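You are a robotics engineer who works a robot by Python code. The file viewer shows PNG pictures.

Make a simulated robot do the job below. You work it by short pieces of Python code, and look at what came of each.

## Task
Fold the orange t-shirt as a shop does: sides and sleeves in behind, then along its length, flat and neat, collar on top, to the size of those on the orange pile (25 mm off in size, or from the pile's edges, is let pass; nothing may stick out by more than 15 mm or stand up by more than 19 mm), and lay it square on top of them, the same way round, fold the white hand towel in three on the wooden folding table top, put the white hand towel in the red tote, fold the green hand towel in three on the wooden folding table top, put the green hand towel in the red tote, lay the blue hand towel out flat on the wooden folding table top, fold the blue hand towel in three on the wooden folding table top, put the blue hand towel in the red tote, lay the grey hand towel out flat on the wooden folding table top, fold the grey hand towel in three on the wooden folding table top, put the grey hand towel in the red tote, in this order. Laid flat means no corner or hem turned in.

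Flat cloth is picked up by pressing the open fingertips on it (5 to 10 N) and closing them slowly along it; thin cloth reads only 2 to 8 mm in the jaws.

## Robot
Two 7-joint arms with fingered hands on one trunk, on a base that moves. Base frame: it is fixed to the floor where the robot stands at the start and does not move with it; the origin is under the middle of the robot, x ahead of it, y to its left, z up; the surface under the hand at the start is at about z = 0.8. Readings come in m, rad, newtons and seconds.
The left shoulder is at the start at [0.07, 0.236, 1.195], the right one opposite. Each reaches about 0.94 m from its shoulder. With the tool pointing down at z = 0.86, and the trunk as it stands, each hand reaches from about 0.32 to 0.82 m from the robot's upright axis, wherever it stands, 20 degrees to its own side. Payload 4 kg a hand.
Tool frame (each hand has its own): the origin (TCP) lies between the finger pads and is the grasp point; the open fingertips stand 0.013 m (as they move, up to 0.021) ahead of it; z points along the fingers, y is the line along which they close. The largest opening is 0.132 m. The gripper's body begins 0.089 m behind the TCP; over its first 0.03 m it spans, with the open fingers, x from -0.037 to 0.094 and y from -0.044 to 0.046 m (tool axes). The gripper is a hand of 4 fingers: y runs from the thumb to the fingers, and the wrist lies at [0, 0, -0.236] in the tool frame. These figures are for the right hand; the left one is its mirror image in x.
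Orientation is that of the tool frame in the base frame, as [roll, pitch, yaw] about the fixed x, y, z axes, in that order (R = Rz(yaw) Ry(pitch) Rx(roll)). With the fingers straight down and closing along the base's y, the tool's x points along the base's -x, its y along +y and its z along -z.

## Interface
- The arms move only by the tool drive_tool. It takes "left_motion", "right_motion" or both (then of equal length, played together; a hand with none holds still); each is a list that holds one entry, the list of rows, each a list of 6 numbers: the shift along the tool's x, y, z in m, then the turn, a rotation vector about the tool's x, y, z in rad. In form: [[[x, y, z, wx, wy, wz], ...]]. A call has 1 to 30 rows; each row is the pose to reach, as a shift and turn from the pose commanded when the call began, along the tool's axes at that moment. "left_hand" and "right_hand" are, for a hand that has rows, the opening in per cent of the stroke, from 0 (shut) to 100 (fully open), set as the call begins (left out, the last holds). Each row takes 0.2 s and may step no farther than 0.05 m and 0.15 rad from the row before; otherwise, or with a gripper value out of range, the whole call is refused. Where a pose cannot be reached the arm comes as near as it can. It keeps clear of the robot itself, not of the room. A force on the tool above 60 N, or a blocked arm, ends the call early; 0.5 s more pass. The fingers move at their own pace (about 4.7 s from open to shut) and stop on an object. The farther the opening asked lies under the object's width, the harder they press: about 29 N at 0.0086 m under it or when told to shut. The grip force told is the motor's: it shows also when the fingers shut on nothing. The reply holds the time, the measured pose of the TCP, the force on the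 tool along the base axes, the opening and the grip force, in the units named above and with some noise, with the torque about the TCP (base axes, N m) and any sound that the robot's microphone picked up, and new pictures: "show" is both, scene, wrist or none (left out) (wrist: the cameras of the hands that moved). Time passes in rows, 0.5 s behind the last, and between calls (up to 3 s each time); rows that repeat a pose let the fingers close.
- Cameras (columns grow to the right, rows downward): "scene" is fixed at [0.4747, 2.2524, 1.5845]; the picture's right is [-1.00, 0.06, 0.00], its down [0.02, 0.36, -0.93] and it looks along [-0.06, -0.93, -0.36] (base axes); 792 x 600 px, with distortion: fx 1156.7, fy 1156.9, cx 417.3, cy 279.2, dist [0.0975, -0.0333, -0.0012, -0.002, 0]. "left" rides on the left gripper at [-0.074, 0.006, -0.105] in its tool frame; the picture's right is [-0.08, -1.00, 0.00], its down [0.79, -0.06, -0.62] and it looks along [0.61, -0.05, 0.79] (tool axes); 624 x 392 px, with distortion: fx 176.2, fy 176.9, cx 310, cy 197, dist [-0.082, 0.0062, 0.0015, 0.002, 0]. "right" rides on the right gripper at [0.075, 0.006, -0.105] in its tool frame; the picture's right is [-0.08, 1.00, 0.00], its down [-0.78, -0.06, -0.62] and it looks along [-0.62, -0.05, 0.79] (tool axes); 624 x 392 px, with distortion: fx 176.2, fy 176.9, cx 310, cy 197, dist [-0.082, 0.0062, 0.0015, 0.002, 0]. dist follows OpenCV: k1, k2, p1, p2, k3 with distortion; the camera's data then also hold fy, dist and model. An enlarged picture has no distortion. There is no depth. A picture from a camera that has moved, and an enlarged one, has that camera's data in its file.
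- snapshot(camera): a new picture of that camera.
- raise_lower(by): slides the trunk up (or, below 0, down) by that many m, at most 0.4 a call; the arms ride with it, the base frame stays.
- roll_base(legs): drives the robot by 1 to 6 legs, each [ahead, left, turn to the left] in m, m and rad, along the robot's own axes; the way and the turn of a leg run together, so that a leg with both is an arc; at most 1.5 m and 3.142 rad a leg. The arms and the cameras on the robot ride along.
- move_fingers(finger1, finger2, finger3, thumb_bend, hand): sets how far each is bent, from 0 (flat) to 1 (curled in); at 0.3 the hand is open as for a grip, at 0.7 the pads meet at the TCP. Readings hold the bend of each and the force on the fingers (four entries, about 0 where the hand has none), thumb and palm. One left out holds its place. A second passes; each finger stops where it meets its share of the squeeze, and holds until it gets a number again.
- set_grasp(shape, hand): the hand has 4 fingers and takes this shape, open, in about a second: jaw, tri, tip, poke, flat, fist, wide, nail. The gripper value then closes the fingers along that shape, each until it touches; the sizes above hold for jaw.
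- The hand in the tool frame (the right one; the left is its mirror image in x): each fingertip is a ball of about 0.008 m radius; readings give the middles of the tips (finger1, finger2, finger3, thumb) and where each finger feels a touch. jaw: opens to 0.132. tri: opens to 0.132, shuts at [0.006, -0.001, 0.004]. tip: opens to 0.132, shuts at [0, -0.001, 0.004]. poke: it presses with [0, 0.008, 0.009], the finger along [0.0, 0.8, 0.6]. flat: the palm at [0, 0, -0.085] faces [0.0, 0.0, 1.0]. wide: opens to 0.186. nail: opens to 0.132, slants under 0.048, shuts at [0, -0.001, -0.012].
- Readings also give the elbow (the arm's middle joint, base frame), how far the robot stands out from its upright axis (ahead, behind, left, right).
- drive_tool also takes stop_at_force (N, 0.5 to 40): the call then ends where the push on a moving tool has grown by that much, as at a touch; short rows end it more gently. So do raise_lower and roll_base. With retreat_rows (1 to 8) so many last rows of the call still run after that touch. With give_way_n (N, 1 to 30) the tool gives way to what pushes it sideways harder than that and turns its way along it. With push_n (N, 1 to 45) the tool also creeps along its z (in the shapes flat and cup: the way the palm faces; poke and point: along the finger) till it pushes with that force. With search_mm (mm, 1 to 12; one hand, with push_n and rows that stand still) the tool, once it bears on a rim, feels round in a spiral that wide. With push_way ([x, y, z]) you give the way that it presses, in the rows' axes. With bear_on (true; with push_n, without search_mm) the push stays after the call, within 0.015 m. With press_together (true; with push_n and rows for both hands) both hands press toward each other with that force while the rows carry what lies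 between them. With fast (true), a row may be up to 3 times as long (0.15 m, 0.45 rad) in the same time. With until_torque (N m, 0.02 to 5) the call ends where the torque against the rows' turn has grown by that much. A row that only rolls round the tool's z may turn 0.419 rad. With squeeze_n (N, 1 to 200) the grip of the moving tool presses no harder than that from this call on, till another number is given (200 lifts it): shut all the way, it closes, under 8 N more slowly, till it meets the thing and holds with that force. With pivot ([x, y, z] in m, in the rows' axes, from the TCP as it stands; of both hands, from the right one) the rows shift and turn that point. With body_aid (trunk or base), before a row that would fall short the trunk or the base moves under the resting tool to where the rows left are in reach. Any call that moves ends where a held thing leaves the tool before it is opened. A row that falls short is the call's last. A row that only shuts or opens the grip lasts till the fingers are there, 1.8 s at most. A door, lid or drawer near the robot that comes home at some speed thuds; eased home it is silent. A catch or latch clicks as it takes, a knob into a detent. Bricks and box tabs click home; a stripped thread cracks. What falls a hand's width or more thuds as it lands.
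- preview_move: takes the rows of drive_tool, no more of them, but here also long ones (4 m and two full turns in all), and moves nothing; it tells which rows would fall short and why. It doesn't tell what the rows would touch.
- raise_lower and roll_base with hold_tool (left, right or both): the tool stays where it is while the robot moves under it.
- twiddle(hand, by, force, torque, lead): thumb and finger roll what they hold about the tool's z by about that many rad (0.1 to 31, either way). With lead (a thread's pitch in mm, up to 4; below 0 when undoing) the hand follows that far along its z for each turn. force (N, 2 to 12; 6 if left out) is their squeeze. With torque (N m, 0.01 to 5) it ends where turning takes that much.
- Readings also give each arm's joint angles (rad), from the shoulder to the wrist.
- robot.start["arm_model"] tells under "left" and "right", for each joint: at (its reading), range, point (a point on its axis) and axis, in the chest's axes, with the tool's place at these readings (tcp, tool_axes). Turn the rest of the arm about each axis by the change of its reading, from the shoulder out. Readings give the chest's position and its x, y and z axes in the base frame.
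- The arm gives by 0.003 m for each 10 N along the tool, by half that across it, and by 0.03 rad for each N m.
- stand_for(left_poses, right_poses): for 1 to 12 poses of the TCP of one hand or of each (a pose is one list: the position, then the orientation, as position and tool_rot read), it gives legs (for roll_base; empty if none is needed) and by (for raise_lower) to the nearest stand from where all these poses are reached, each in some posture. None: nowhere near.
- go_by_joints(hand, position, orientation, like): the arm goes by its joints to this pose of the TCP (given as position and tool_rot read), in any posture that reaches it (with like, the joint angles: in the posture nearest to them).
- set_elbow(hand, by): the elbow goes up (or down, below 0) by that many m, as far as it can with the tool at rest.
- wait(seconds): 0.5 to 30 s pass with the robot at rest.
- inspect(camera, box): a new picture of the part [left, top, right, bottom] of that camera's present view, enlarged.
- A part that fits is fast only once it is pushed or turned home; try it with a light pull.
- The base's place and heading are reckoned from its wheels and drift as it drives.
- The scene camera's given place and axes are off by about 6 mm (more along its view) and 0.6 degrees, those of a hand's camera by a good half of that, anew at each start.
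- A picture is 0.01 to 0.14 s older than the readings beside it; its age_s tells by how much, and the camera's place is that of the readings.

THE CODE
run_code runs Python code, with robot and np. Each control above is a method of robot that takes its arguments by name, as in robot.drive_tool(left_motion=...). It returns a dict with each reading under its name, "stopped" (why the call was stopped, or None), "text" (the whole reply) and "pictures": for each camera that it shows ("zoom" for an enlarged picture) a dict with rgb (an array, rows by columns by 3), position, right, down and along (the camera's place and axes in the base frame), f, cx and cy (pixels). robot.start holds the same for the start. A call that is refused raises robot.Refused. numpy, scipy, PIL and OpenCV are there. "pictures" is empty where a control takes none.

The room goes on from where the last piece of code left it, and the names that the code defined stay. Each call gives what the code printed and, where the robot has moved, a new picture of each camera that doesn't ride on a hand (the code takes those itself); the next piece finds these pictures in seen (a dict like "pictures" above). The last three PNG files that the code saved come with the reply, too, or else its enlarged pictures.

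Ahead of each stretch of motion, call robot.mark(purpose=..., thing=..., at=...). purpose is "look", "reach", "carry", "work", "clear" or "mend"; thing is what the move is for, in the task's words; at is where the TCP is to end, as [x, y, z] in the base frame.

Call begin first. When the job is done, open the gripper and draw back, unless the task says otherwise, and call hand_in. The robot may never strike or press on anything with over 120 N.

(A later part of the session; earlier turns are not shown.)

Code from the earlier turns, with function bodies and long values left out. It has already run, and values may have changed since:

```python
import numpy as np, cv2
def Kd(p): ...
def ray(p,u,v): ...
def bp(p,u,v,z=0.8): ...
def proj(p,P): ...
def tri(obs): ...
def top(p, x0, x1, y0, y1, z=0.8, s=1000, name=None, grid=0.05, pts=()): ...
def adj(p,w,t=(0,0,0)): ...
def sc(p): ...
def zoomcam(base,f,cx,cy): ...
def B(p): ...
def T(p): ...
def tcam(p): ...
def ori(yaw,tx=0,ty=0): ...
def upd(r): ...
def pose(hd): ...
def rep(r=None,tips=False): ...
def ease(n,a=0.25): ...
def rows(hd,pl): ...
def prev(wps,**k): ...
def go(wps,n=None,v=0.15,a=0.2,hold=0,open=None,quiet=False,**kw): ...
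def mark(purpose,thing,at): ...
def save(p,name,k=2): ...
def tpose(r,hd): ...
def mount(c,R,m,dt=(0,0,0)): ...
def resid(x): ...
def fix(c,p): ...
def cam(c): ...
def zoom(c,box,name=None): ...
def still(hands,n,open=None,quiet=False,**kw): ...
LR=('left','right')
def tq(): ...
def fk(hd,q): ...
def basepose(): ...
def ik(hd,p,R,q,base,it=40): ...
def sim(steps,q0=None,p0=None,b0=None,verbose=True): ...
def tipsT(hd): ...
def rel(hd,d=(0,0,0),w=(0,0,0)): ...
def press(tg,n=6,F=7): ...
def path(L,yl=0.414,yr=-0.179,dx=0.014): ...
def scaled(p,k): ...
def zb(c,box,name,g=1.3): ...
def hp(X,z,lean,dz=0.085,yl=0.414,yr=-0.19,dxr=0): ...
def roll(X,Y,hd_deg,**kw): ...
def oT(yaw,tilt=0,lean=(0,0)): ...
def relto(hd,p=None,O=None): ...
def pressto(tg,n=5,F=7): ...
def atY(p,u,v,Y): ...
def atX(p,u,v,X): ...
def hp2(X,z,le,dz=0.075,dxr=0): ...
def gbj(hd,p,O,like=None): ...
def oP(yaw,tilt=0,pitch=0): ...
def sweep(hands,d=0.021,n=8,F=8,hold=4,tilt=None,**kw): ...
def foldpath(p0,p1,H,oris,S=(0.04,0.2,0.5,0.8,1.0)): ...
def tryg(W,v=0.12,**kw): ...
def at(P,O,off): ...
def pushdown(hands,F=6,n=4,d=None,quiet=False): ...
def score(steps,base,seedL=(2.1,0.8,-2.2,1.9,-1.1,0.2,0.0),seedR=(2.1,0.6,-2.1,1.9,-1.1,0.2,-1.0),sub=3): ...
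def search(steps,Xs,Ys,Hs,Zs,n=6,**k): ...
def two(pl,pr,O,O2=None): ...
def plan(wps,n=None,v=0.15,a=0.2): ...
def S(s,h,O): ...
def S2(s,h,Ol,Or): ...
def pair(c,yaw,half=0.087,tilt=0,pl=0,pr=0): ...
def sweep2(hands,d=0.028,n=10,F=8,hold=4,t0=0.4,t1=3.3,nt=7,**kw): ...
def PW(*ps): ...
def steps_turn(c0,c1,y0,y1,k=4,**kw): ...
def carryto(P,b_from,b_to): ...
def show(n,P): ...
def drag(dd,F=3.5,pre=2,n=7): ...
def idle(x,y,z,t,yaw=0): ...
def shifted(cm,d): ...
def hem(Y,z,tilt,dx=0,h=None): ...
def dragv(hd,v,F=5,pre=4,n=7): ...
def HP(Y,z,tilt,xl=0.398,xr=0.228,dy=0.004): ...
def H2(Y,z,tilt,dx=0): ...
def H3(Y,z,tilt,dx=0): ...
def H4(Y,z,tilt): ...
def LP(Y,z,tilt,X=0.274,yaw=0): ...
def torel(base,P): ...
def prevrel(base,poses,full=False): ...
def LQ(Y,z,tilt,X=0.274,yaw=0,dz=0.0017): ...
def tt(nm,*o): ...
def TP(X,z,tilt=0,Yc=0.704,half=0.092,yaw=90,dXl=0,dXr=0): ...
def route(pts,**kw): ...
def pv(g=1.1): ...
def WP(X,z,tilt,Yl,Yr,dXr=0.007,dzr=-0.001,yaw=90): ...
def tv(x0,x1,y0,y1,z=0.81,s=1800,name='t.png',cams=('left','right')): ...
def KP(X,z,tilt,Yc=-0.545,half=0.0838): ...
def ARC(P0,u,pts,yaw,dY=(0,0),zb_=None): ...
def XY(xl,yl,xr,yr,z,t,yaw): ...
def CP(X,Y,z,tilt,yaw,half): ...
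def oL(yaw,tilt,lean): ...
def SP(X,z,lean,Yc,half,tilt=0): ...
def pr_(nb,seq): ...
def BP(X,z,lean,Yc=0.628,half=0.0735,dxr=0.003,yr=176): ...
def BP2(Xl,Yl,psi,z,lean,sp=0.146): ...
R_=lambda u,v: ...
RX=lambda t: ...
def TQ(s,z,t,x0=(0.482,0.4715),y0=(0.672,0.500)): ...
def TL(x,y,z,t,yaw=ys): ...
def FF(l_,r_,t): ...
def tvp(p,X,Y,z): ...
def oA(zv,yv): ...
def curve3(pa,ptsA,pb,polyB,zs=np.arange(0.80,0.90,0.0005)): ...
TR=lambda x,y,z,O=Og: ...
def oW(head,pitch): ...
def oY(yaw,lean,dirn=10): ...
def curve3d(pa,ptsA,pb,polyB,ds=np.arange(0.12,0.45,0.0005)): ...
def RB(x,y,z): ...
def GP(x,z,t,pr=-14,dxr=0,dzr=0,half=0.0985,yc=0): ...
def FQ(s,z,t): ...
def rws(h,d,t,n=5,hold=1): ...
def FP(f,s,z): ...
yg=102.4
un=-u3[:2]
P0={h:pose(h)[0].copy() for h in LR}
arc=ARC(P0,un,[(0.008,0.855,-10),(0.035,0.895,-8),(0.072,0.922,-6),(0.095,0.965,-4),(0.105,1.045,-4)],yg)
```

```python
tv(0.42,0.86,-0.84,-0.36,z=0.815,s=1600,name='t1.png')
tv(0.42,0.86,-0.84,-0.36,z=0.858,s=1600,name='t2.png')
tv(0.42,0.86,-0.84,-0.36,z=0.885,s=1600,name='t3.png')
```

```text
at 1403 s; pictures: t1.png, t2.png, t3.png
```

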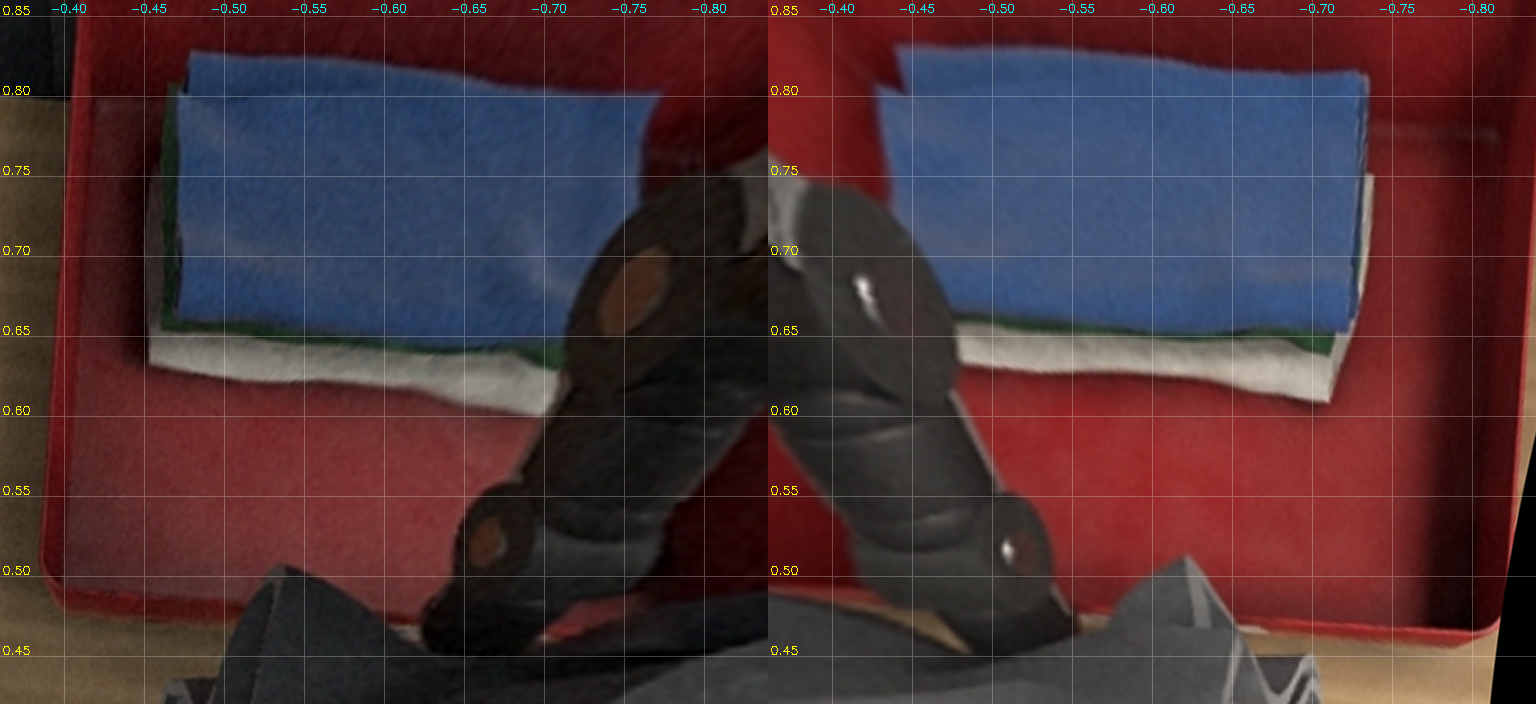

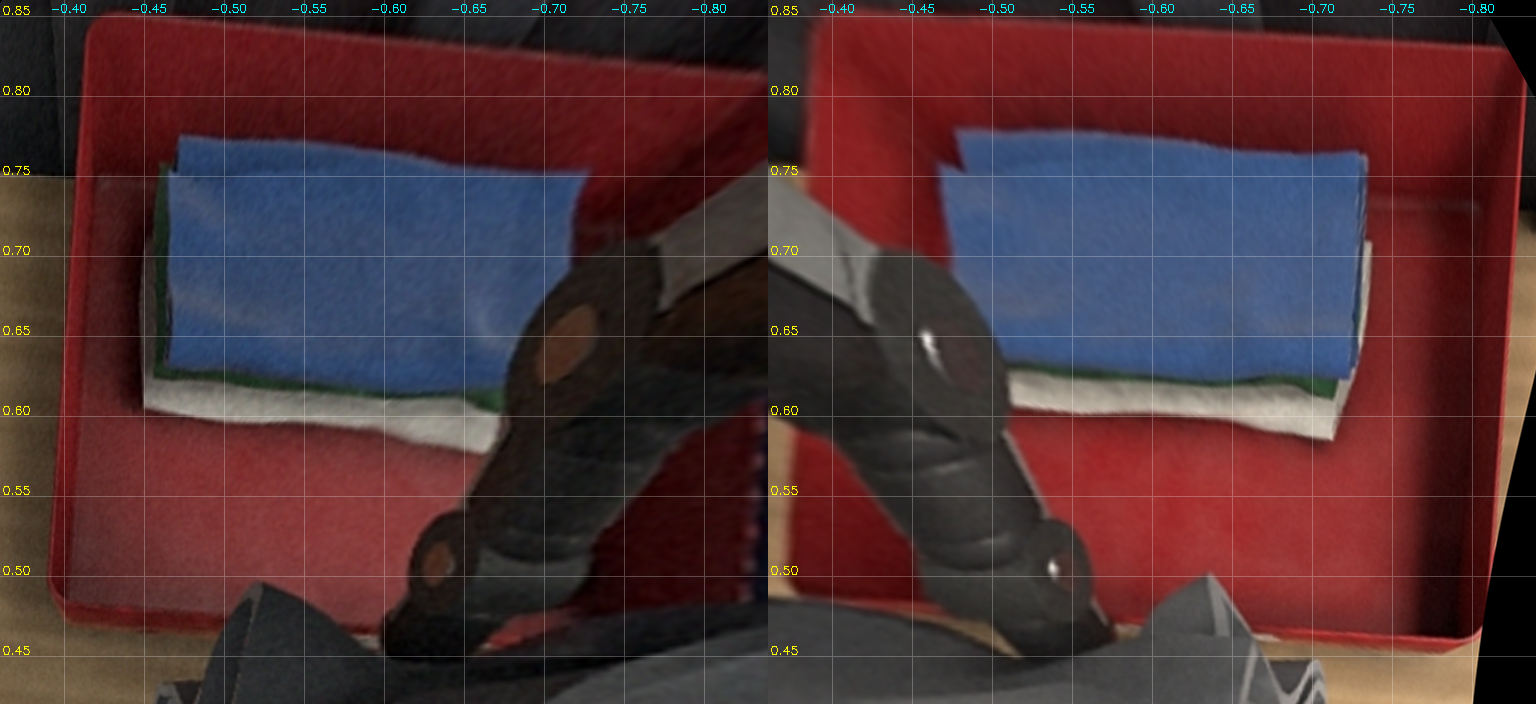

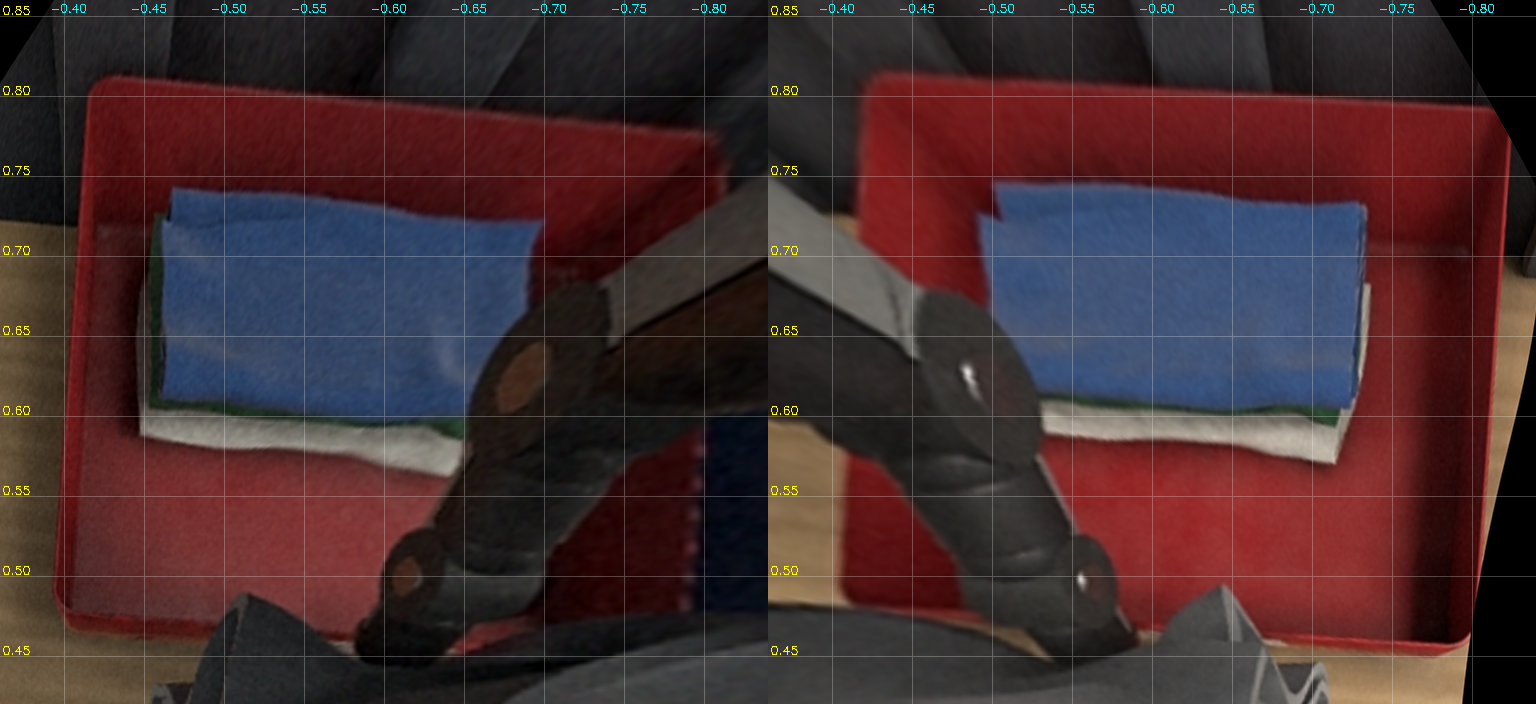

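```python
pS=zb('scene',[255,40,375,145],'a.png',1.5)
pl_=zb('left',[225,90,395,240],'l.png',1.6);pr_p=zb('right',[225,90,395,240],'r.png',1.6)
for h in LR: print(h,np.round(tipsT(h),4))
print(pS['rgb'].shape,pl_['rgb'].shape)
```

```text
left [[ 0.3486 -0.4752  1.0442]
 [ 0.4145 -0.4995  1.0382]
 [ 0.3462 -0.5215  1.0437]
 [ 0.4377 -0.4998  1.0392]]
right [[ 0.3418 -0.6821  1.0449]
 [ 0.4144 -0.6601  1.037 ]
 [ 0.3489 -0.6362  1.0424]
 [ 0.439  -0.661   1.0374]]
(900, 1188, 3) (776, 1248, 3)
at 1403 s; pictures: a.png, l.png, r.png
```

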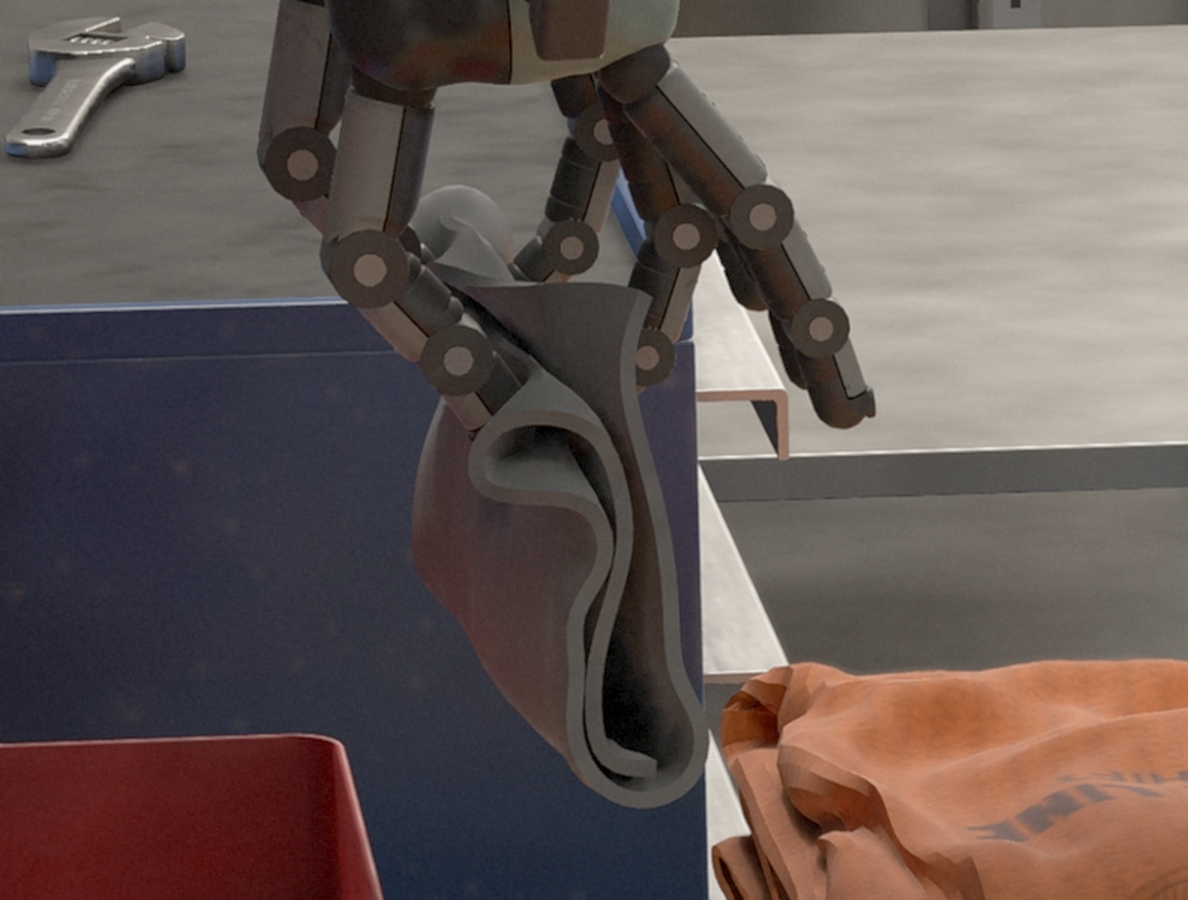

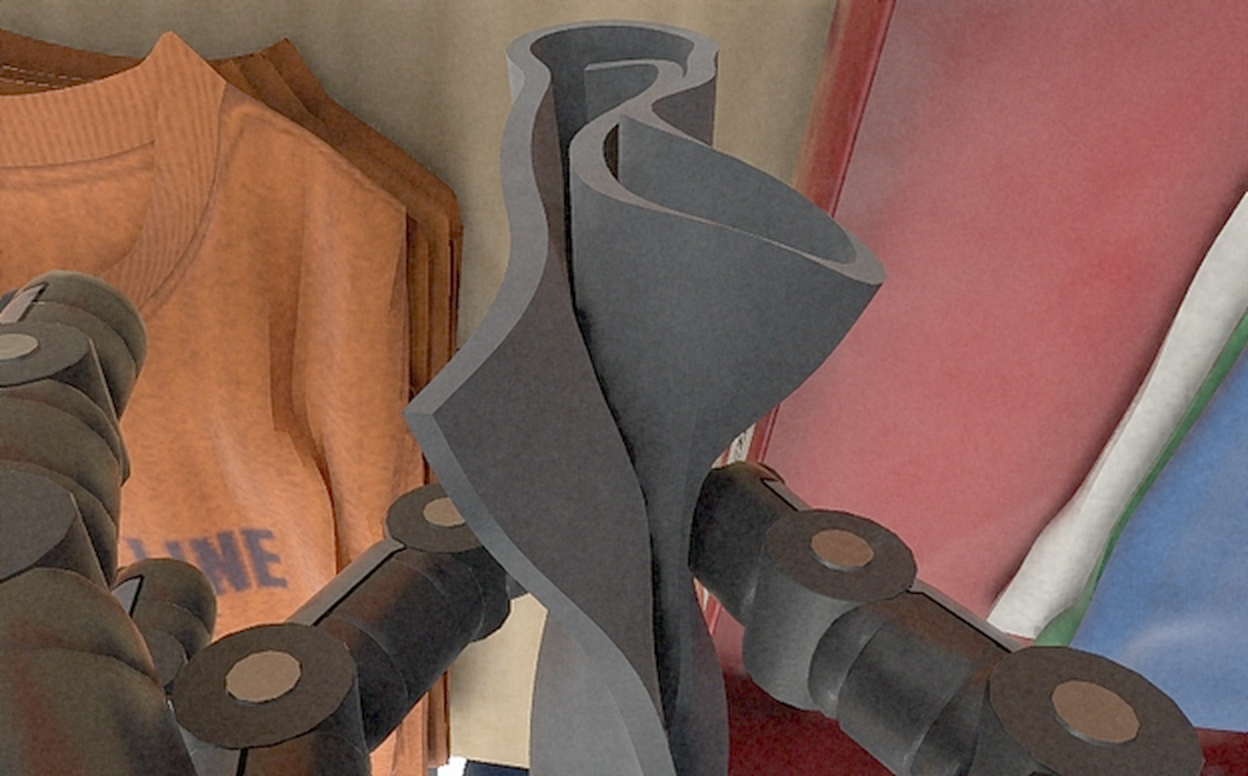

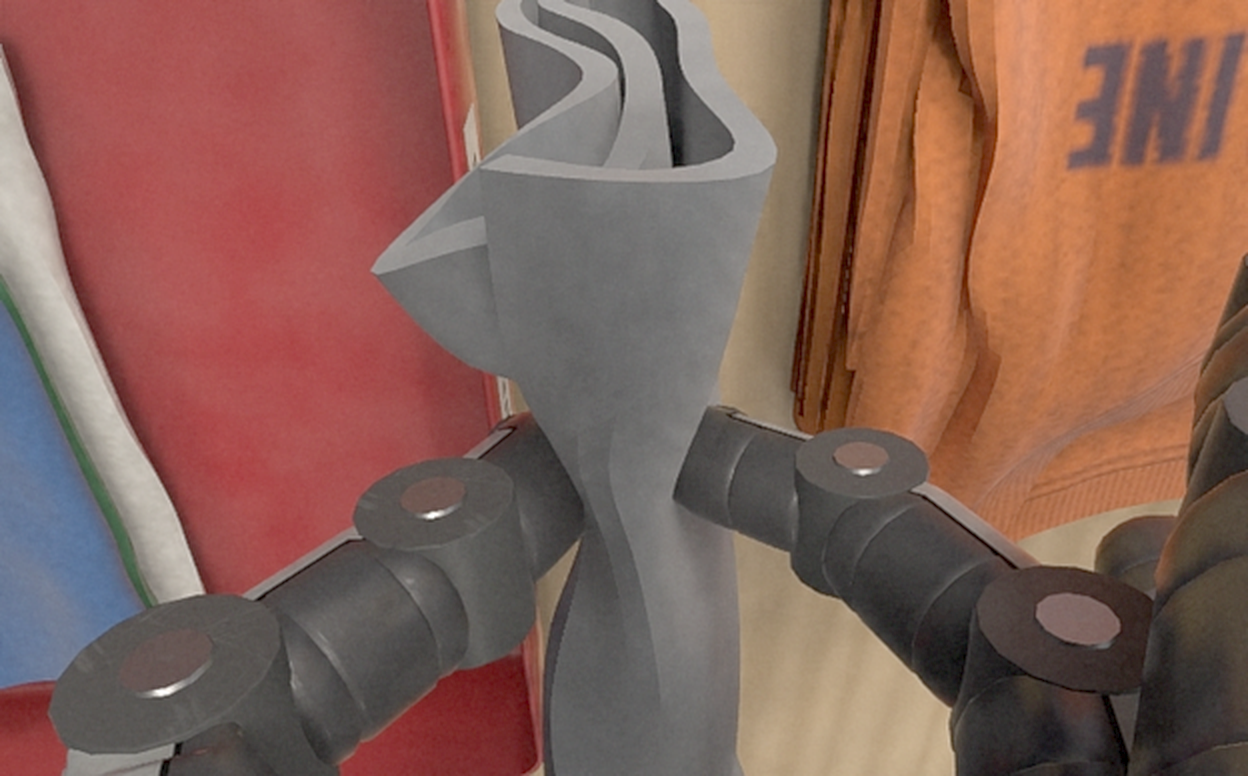

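```python
half=0.0807;yt=87.5
down=[CP(0.47,-0.585,1.035,-4,88.5,half),CP(0.508,-0.588,0.995,-4,88,half),CP(0.513,-0.589,0.945,-4,yt,half)]
lay=[CP(0.511,-0.589,0.919,-6,yt,half),CP(0.535,-0.590,0.902,-9,yt,half),CP(0.560,-0.591,0.882,-10,yt,half),CP(0.574,-0.592,0.864,-8,yt,half)]
prev(PW(*(down+lay)))
mark('carry','grey hand towel',[0.576,-0.592,0.843])
tryg(PW(*down),v=0.11)
zb('scene',[135,40,375,215],'a.png',1.5);tv(0.38,0.74,-0.84,-0.36,z=0.85,s=1600)
```

```text
every row is in reach
left fingertips at the last pose, as now bent (base frame): [[0.545, -0.438, 0.871], [0.611, -0.458, 0.861], [0.546, -0.484, 0.871], [0.634, -0.457, 0.86]]
right fingertips at the last pose, as now bent (base frame): [[0.548, -0.644, 0.872], [0.618, -0.618, 0.859], [0.551, -0.598, 0.869], [0.643, -0.617, 0.858]]
t 1405.8 stopped None base [-0.0101, -0.5109, 0.035] chest z 1.2382
  left [ 0.5178 -0.5097  0.9458] z [-0.07  0.   -1.  ] y [-1.    0.04  0.07] F [-1.2 -0.2  1.3] w 0.0077 g 13.6 ff [0.0, 0.0, 0.1, 0.1, 0.0, 0.0] q [ 1.95  0.08 -2.14  1.37 -1.13  0.53 -0.28] elb [ 0.36 -0.29  1.35]
  right [ 0.5101 -0.6693  0.943 ] z [-0.07  0.   -1.  ] y [-1.    0.05  0.07] F [-0.1  1.   0. ] w 0.0086 g 14.3 ff [0.1, 0.1, 0.0, 0.0, 0.0, 0.0] q [ 1.99  0.3  -2.21  1.51 -1.12  0.48 -0.41] elb [ 0.31 -0.84  1.36]
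at 1406 s; pictures: scene, a.png, t.png
```

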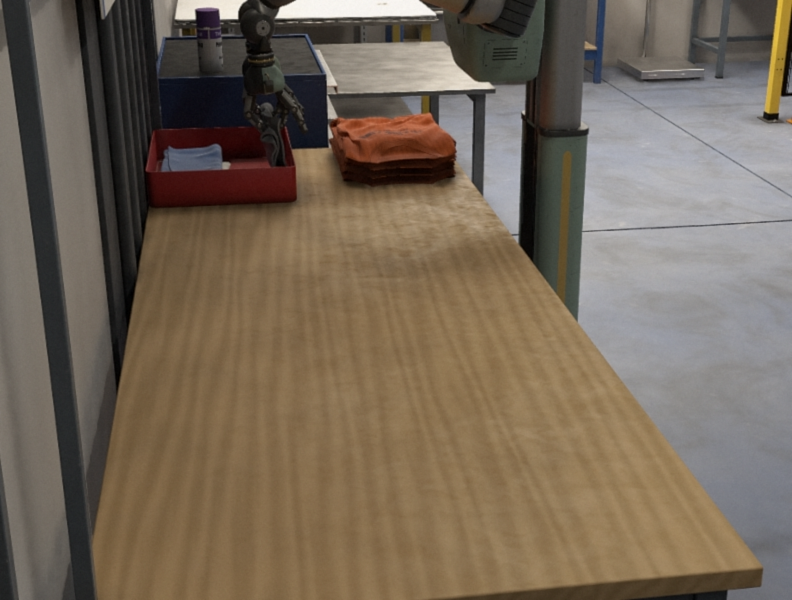

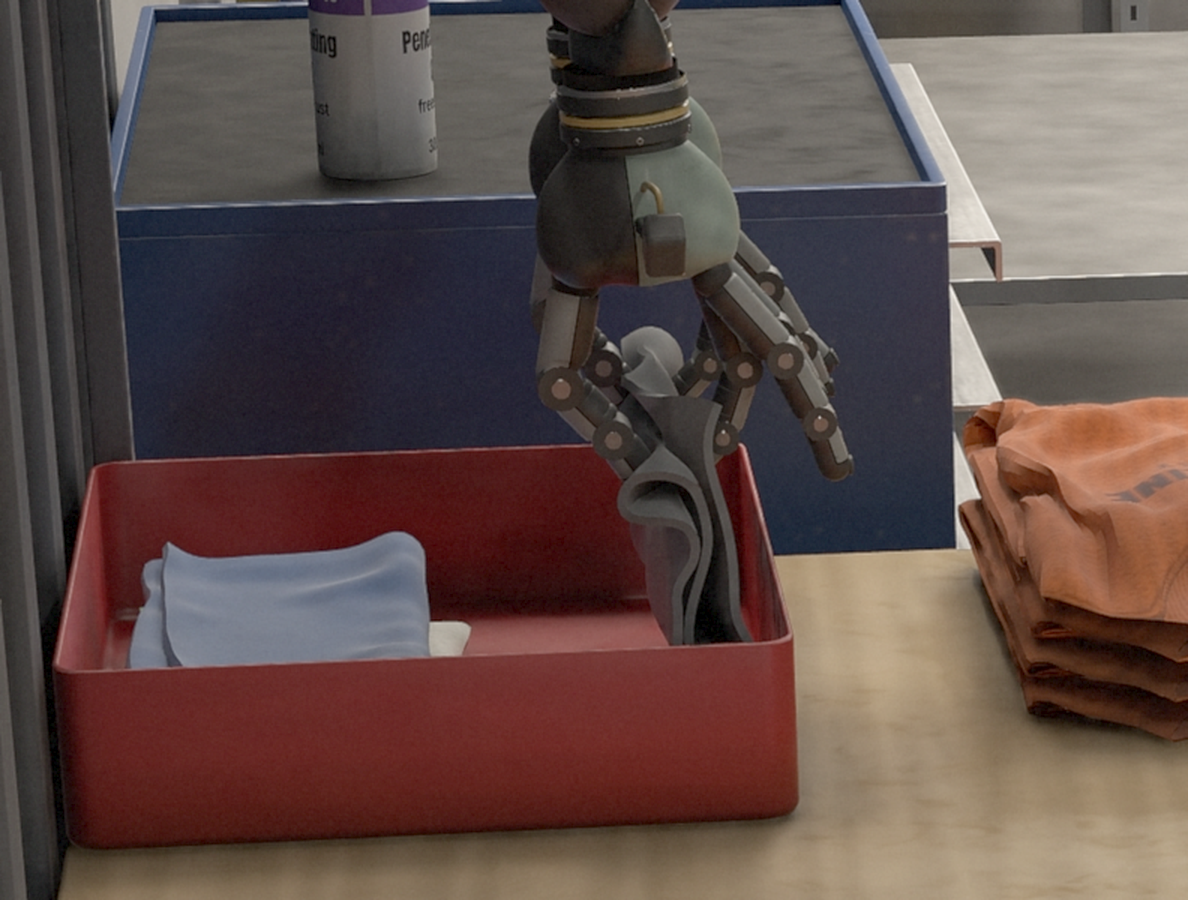

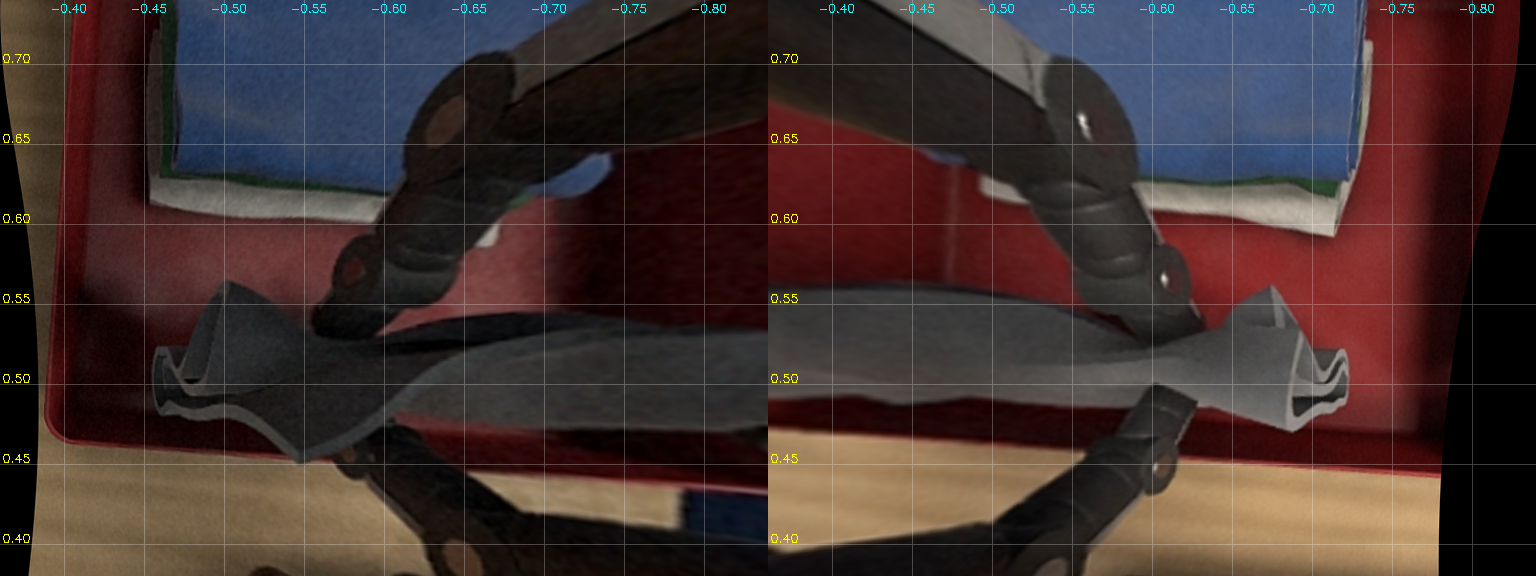

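```python
lay=[CP(0.507,-0.589,0.921,-6,yt,half),CP(0.532,-0.590,0.903,-9,yt,half),CP(0.559,-0.591,0.883,-10,yt,half),CP(0.573,-0.592,0.864,-8,yt,half)]
tryg(PW(*lay),v=0.07)
for h in LR: print(h,np.round(tipsT(h),4))
zb('scene',[135,40,375,215],'a.png',1.5);tv(0.40,0.74,-0.84,-0.36,z=0.825,s=1600)
```

```text
t 1409.1 stopped None base [-0.0101, -0.5109, 0.035] chest z 1.2378
  left [ 0.5755 -0.5108  0.8639] z [-0.14  0.01 -0.99] y [-0.99  0.04  0.14] F [-1.5 -0.6  1.5] w 0.0077 g 14.1 ff [0.0, 0.1, 0.0, 0.0, 0.0, 0.1] q [ 1.72 -0.16 -2.39  0.82 -1.08  0.78 -0.5 ] elb [ 0.36 -0.37  1.27]
  right [ 0.5698 -0.6719  0.8625] z [-0.14  0.01 -0.99] y [-0.99  0.04  0.14] F [0.  1.4 0.3] w 0.0081 g 13.7 ff [0.0, 0.0, 0.0, 0.0, 0.0, 0.1] q [ 1.72  0.1  -2.26  0.96 -1.17  0.61 -0.7 ] elb [ 0.35 -0.77  1.27]
left [[ 0.4996 -0.4844  0.8713]
 [ 0.5633 -0.5096  0.8604]
 [ 0.4959 -0.5306  0.8707]
 [ 0.5863 -0.5111  0.8602]]
right [[ 0.4848 -0.6915  0.8735]
 [ 0.5573 -0.6709  0.8592]
 [ 0.4927 -0.6458  0.8693]
 [ 0.5818 -0.6719  0.8576]]
at 1409 s; pictures: scene, a.png, t.png
```

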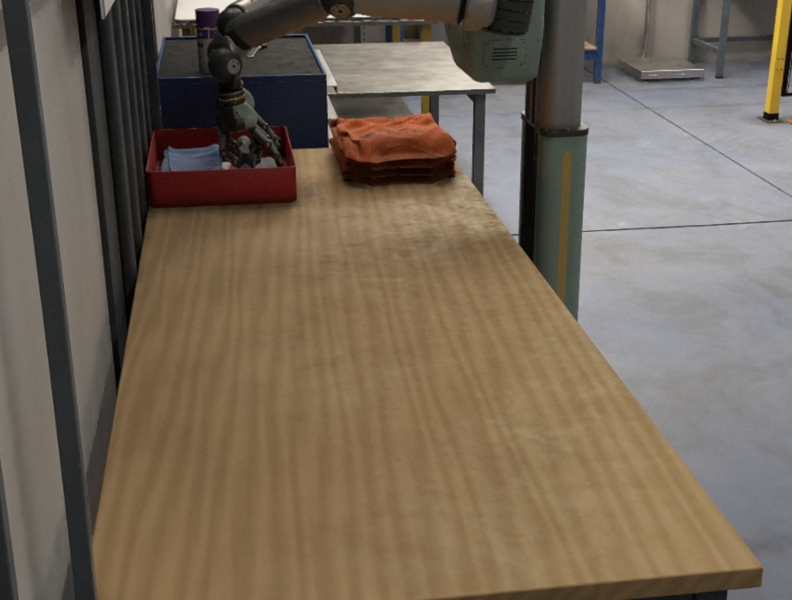

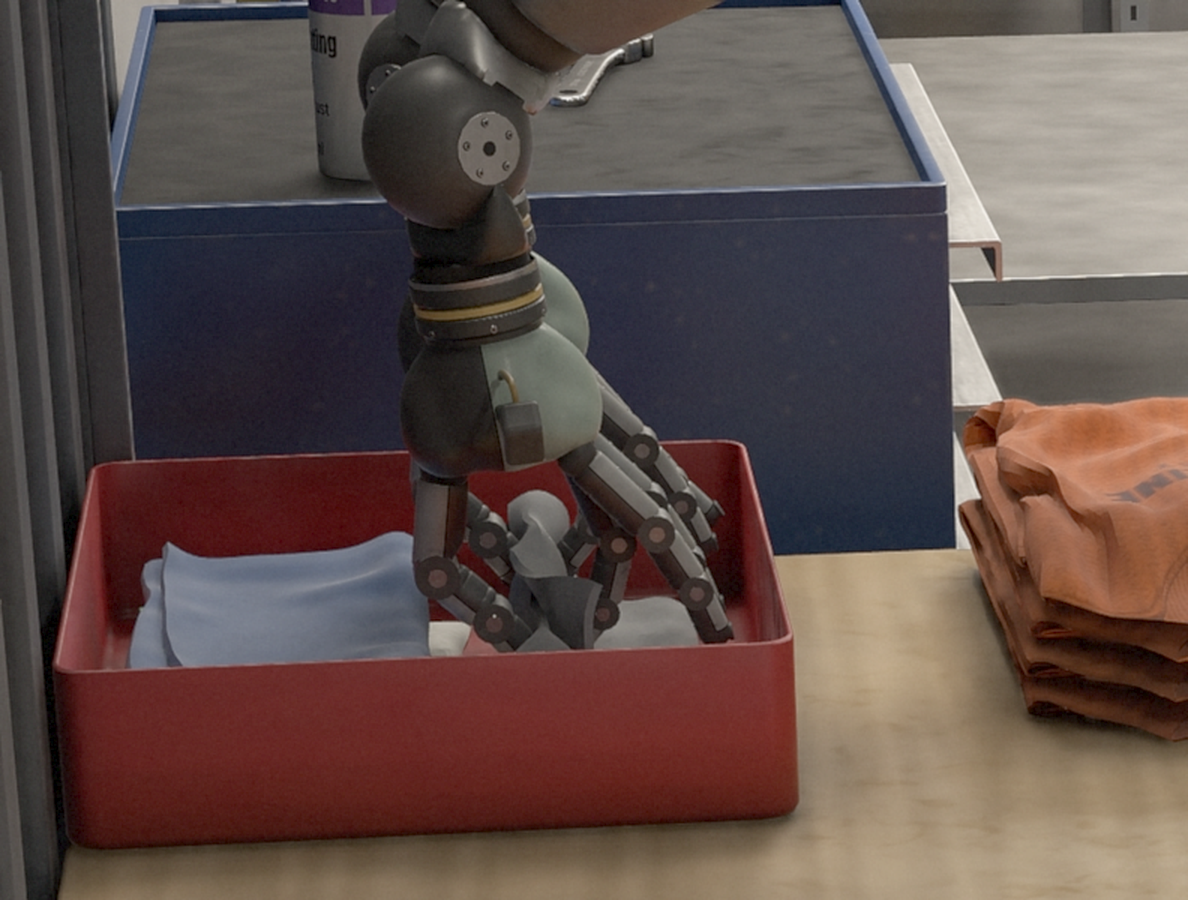

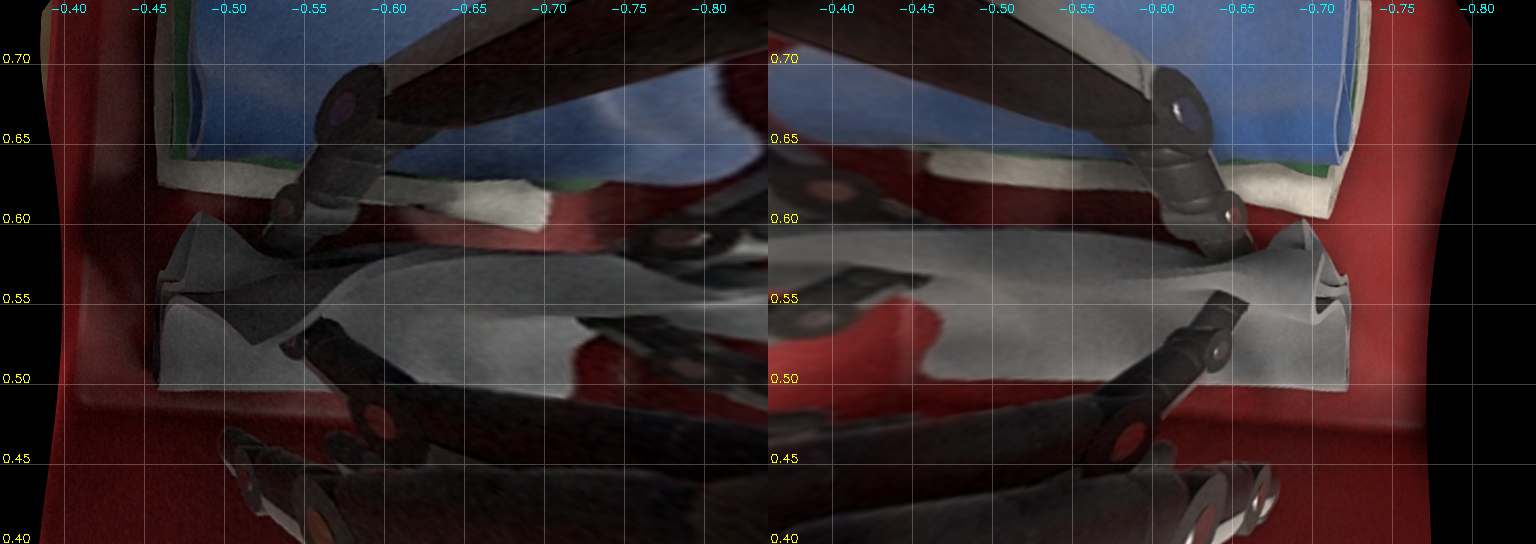

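```python
lay=[CP(0.584,-0.592,0.851,-3,yt,half),CP(0.589,-0.592,0.841,0.5,yt,half),CP(0.583,-0.592,0.836,0.5,87.2,half),CP(0.573,-0.592,0.836,0,86.8,half)]
tryg(PW(*lay),n=9,stop_at_force=8)
for h in LR: print(h,np.round(tipsT(h),4))
zb('scene',[135,80,315,210],'a.png',1.5);tv(0.40,0.74,-0.84,-0.36,z=0.822,s=1600)
```

```text
t 1411.6 stopped None base [-0.0101, -0.5109, 0.035] chest z 1.2386
  left [ 0.5771 -0.5116  0.8362] z [ 0. -0. -1.] y [-1.    0.05 -0.  ] F [-0.9 -0.6  1.9] w 0.0079 g 14.0 ff [0.0, 0.1, 0.1, 0.0, 0.1, 0.0] q [ 1.68 -0.02 -2.2   1.02 -1.06  0.4  -0.45] elb [ 0.37 -0.33  1.26]
  right [ 0.5685 -0.6727  0.8341] z [ 0.01 -0.   -1.  ] y [-1.    0.06 -0.01] F [0.2 1.5 0.4] w 0.0086 g 14.1 ff [0.1, 0.1, 0.1, 0.0, 0.0, 0.0] q [ 1.7   0.22 -2.18  1.19 -1.06  0.32 -0.55] elb [ 0.34 -0.82  1.27]
left [[ 0.5014 -0.4842  0.8321]
 [ 0.5664 -0.5106  0.8325]
 [ 0.4971 -0.5303  0.8317]
 [ 0.5888 -0.5125  0.8331]]
right [[ 0.4825 -0.6908  0.8328]
 [ 0.5566 -0.6716  0.829 ]
 [ 0.4918 -0.6452  0.8295]
 [ 0.5815 -0.6736  0.8313]]
at 1413 s; pictures: scene, a.png, t.png
```

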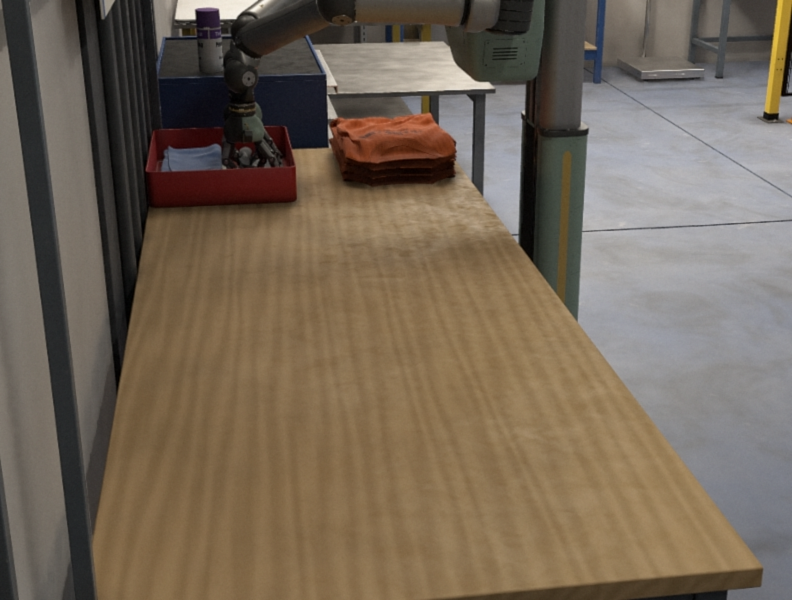

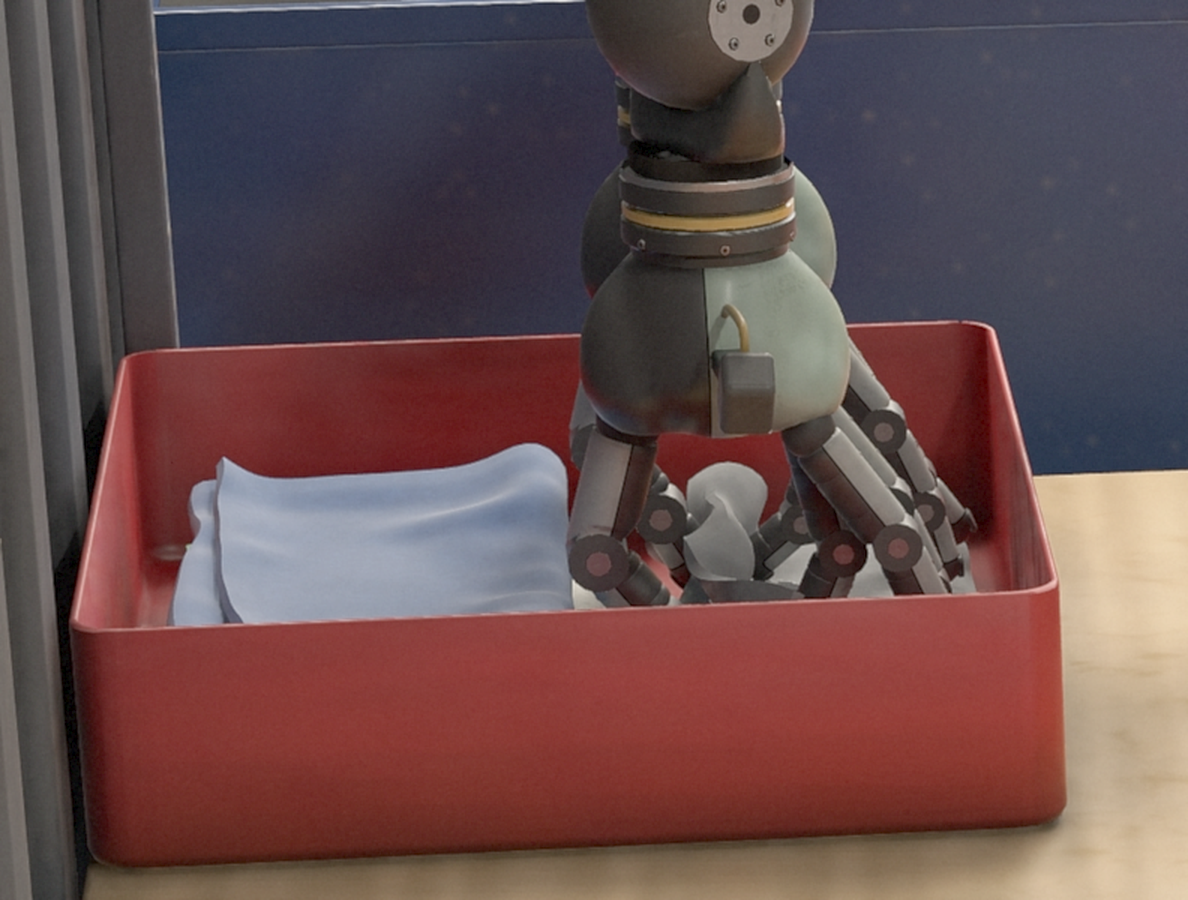

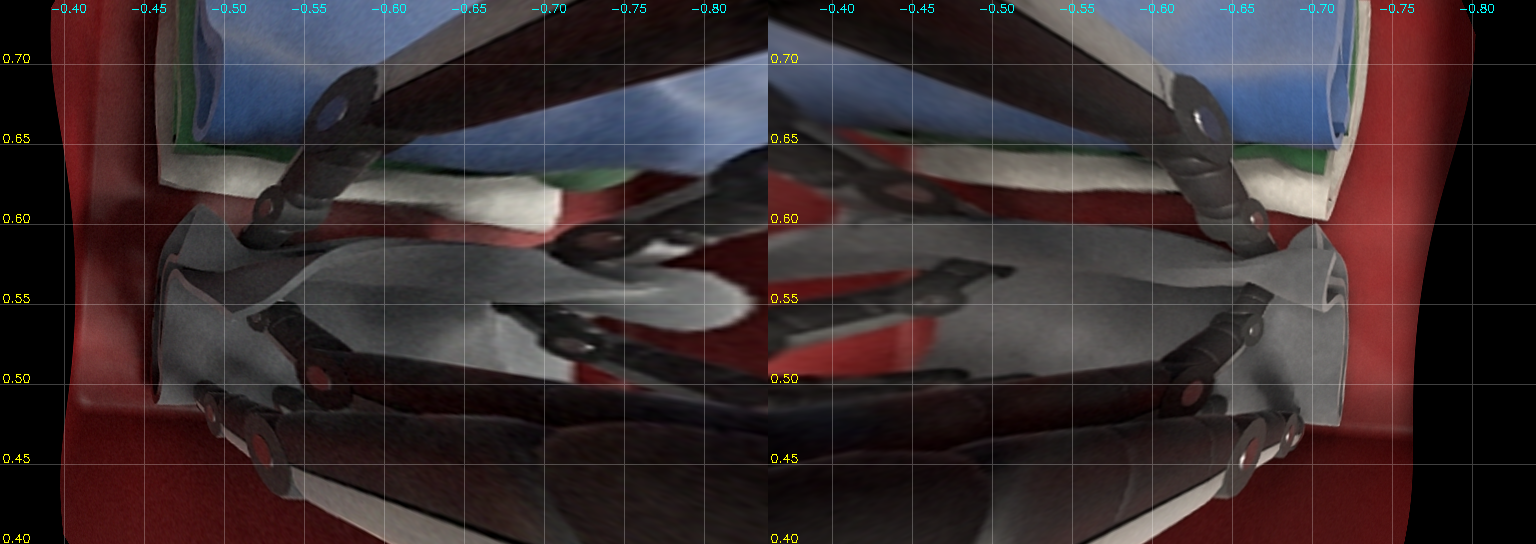

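```python
mark('clear','grey hand towel',[0.56,-0.592,0.96])
for h in LR: r=upd(robot.move_fingers(hand=h,thumb_bend=0.565))
rep(tips=True)
for h in LR: print(h,np.round(tipsT(h),4))
zb('scene',[135,80,315,210],'a.png',1.5);pv(1.6)
```

```text
t 1414.6 stopped None base [-0.0101, -0.5109, 0.035] chest z 1.2386
  left [ 0.5768 -0.5118  0.8361] z [ 0. -0. -1.] y [-1.    0.06 -0.  ] F [-0.8 -0.4  1.3] w 0.0983 g 0.0 ff [0.1, 0.0, 0.0, 0.1, 0.1, 0.0] q [ 1.68 -0.02 -2.2   1.02 -1.06  0.41 -0.46] elb [ 0.37 -0.33  1.26]
    tips [[-0.0233, 0.0771, 0.0037], [-0.0004, -0.0079, -0.004], [0.023, 0.0789, 0.0043], [-0.0002, -0.0334, 0.0036]] [0.27, 0.79, 0.27, 0.56]
  right [ 0.5685 -0.6726  0.8339] z [ 0.01 -0.   -1.  ] y [-1.    0.06 -0.01] F [-0.2  1.3  0. ] w 0.1065 g 0.0 ff [0.0, 0.1, 0.0, 0.0, 0.1, 0.0] q [ 1.7   0.22 -2.18  1.19 -1.06  0.32 -0.55] elb [ 0.34 -0.82  1.27]
    tips [[0.0236, 0.086, 0.0007], [-0.0001, -0.0059, -0.0038], [-0.0231, 0.0782, 0.0042], [0.0002, -0.0348, 0.004]] [0.17, 0.78, 0.26, 0.56]
left [[ 0.5013 -0.4838  0.8322]
 [ 0.5847 -0.5119  0.8401]
 [ 0.4966 -0.5299  0.8318]
 [ 0.6101 -0.5137  0.8326]]
right [[ 0.4813 -0.6912  0.8327]
 [ 0.5744 -0.6729  0.8377]
 [ 0.4918 -0.6451  0.8293]
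 [ 0.6033 -0.6749  0.8301]]
at 1415 s; pictures: scene, a.png, lr.png
```

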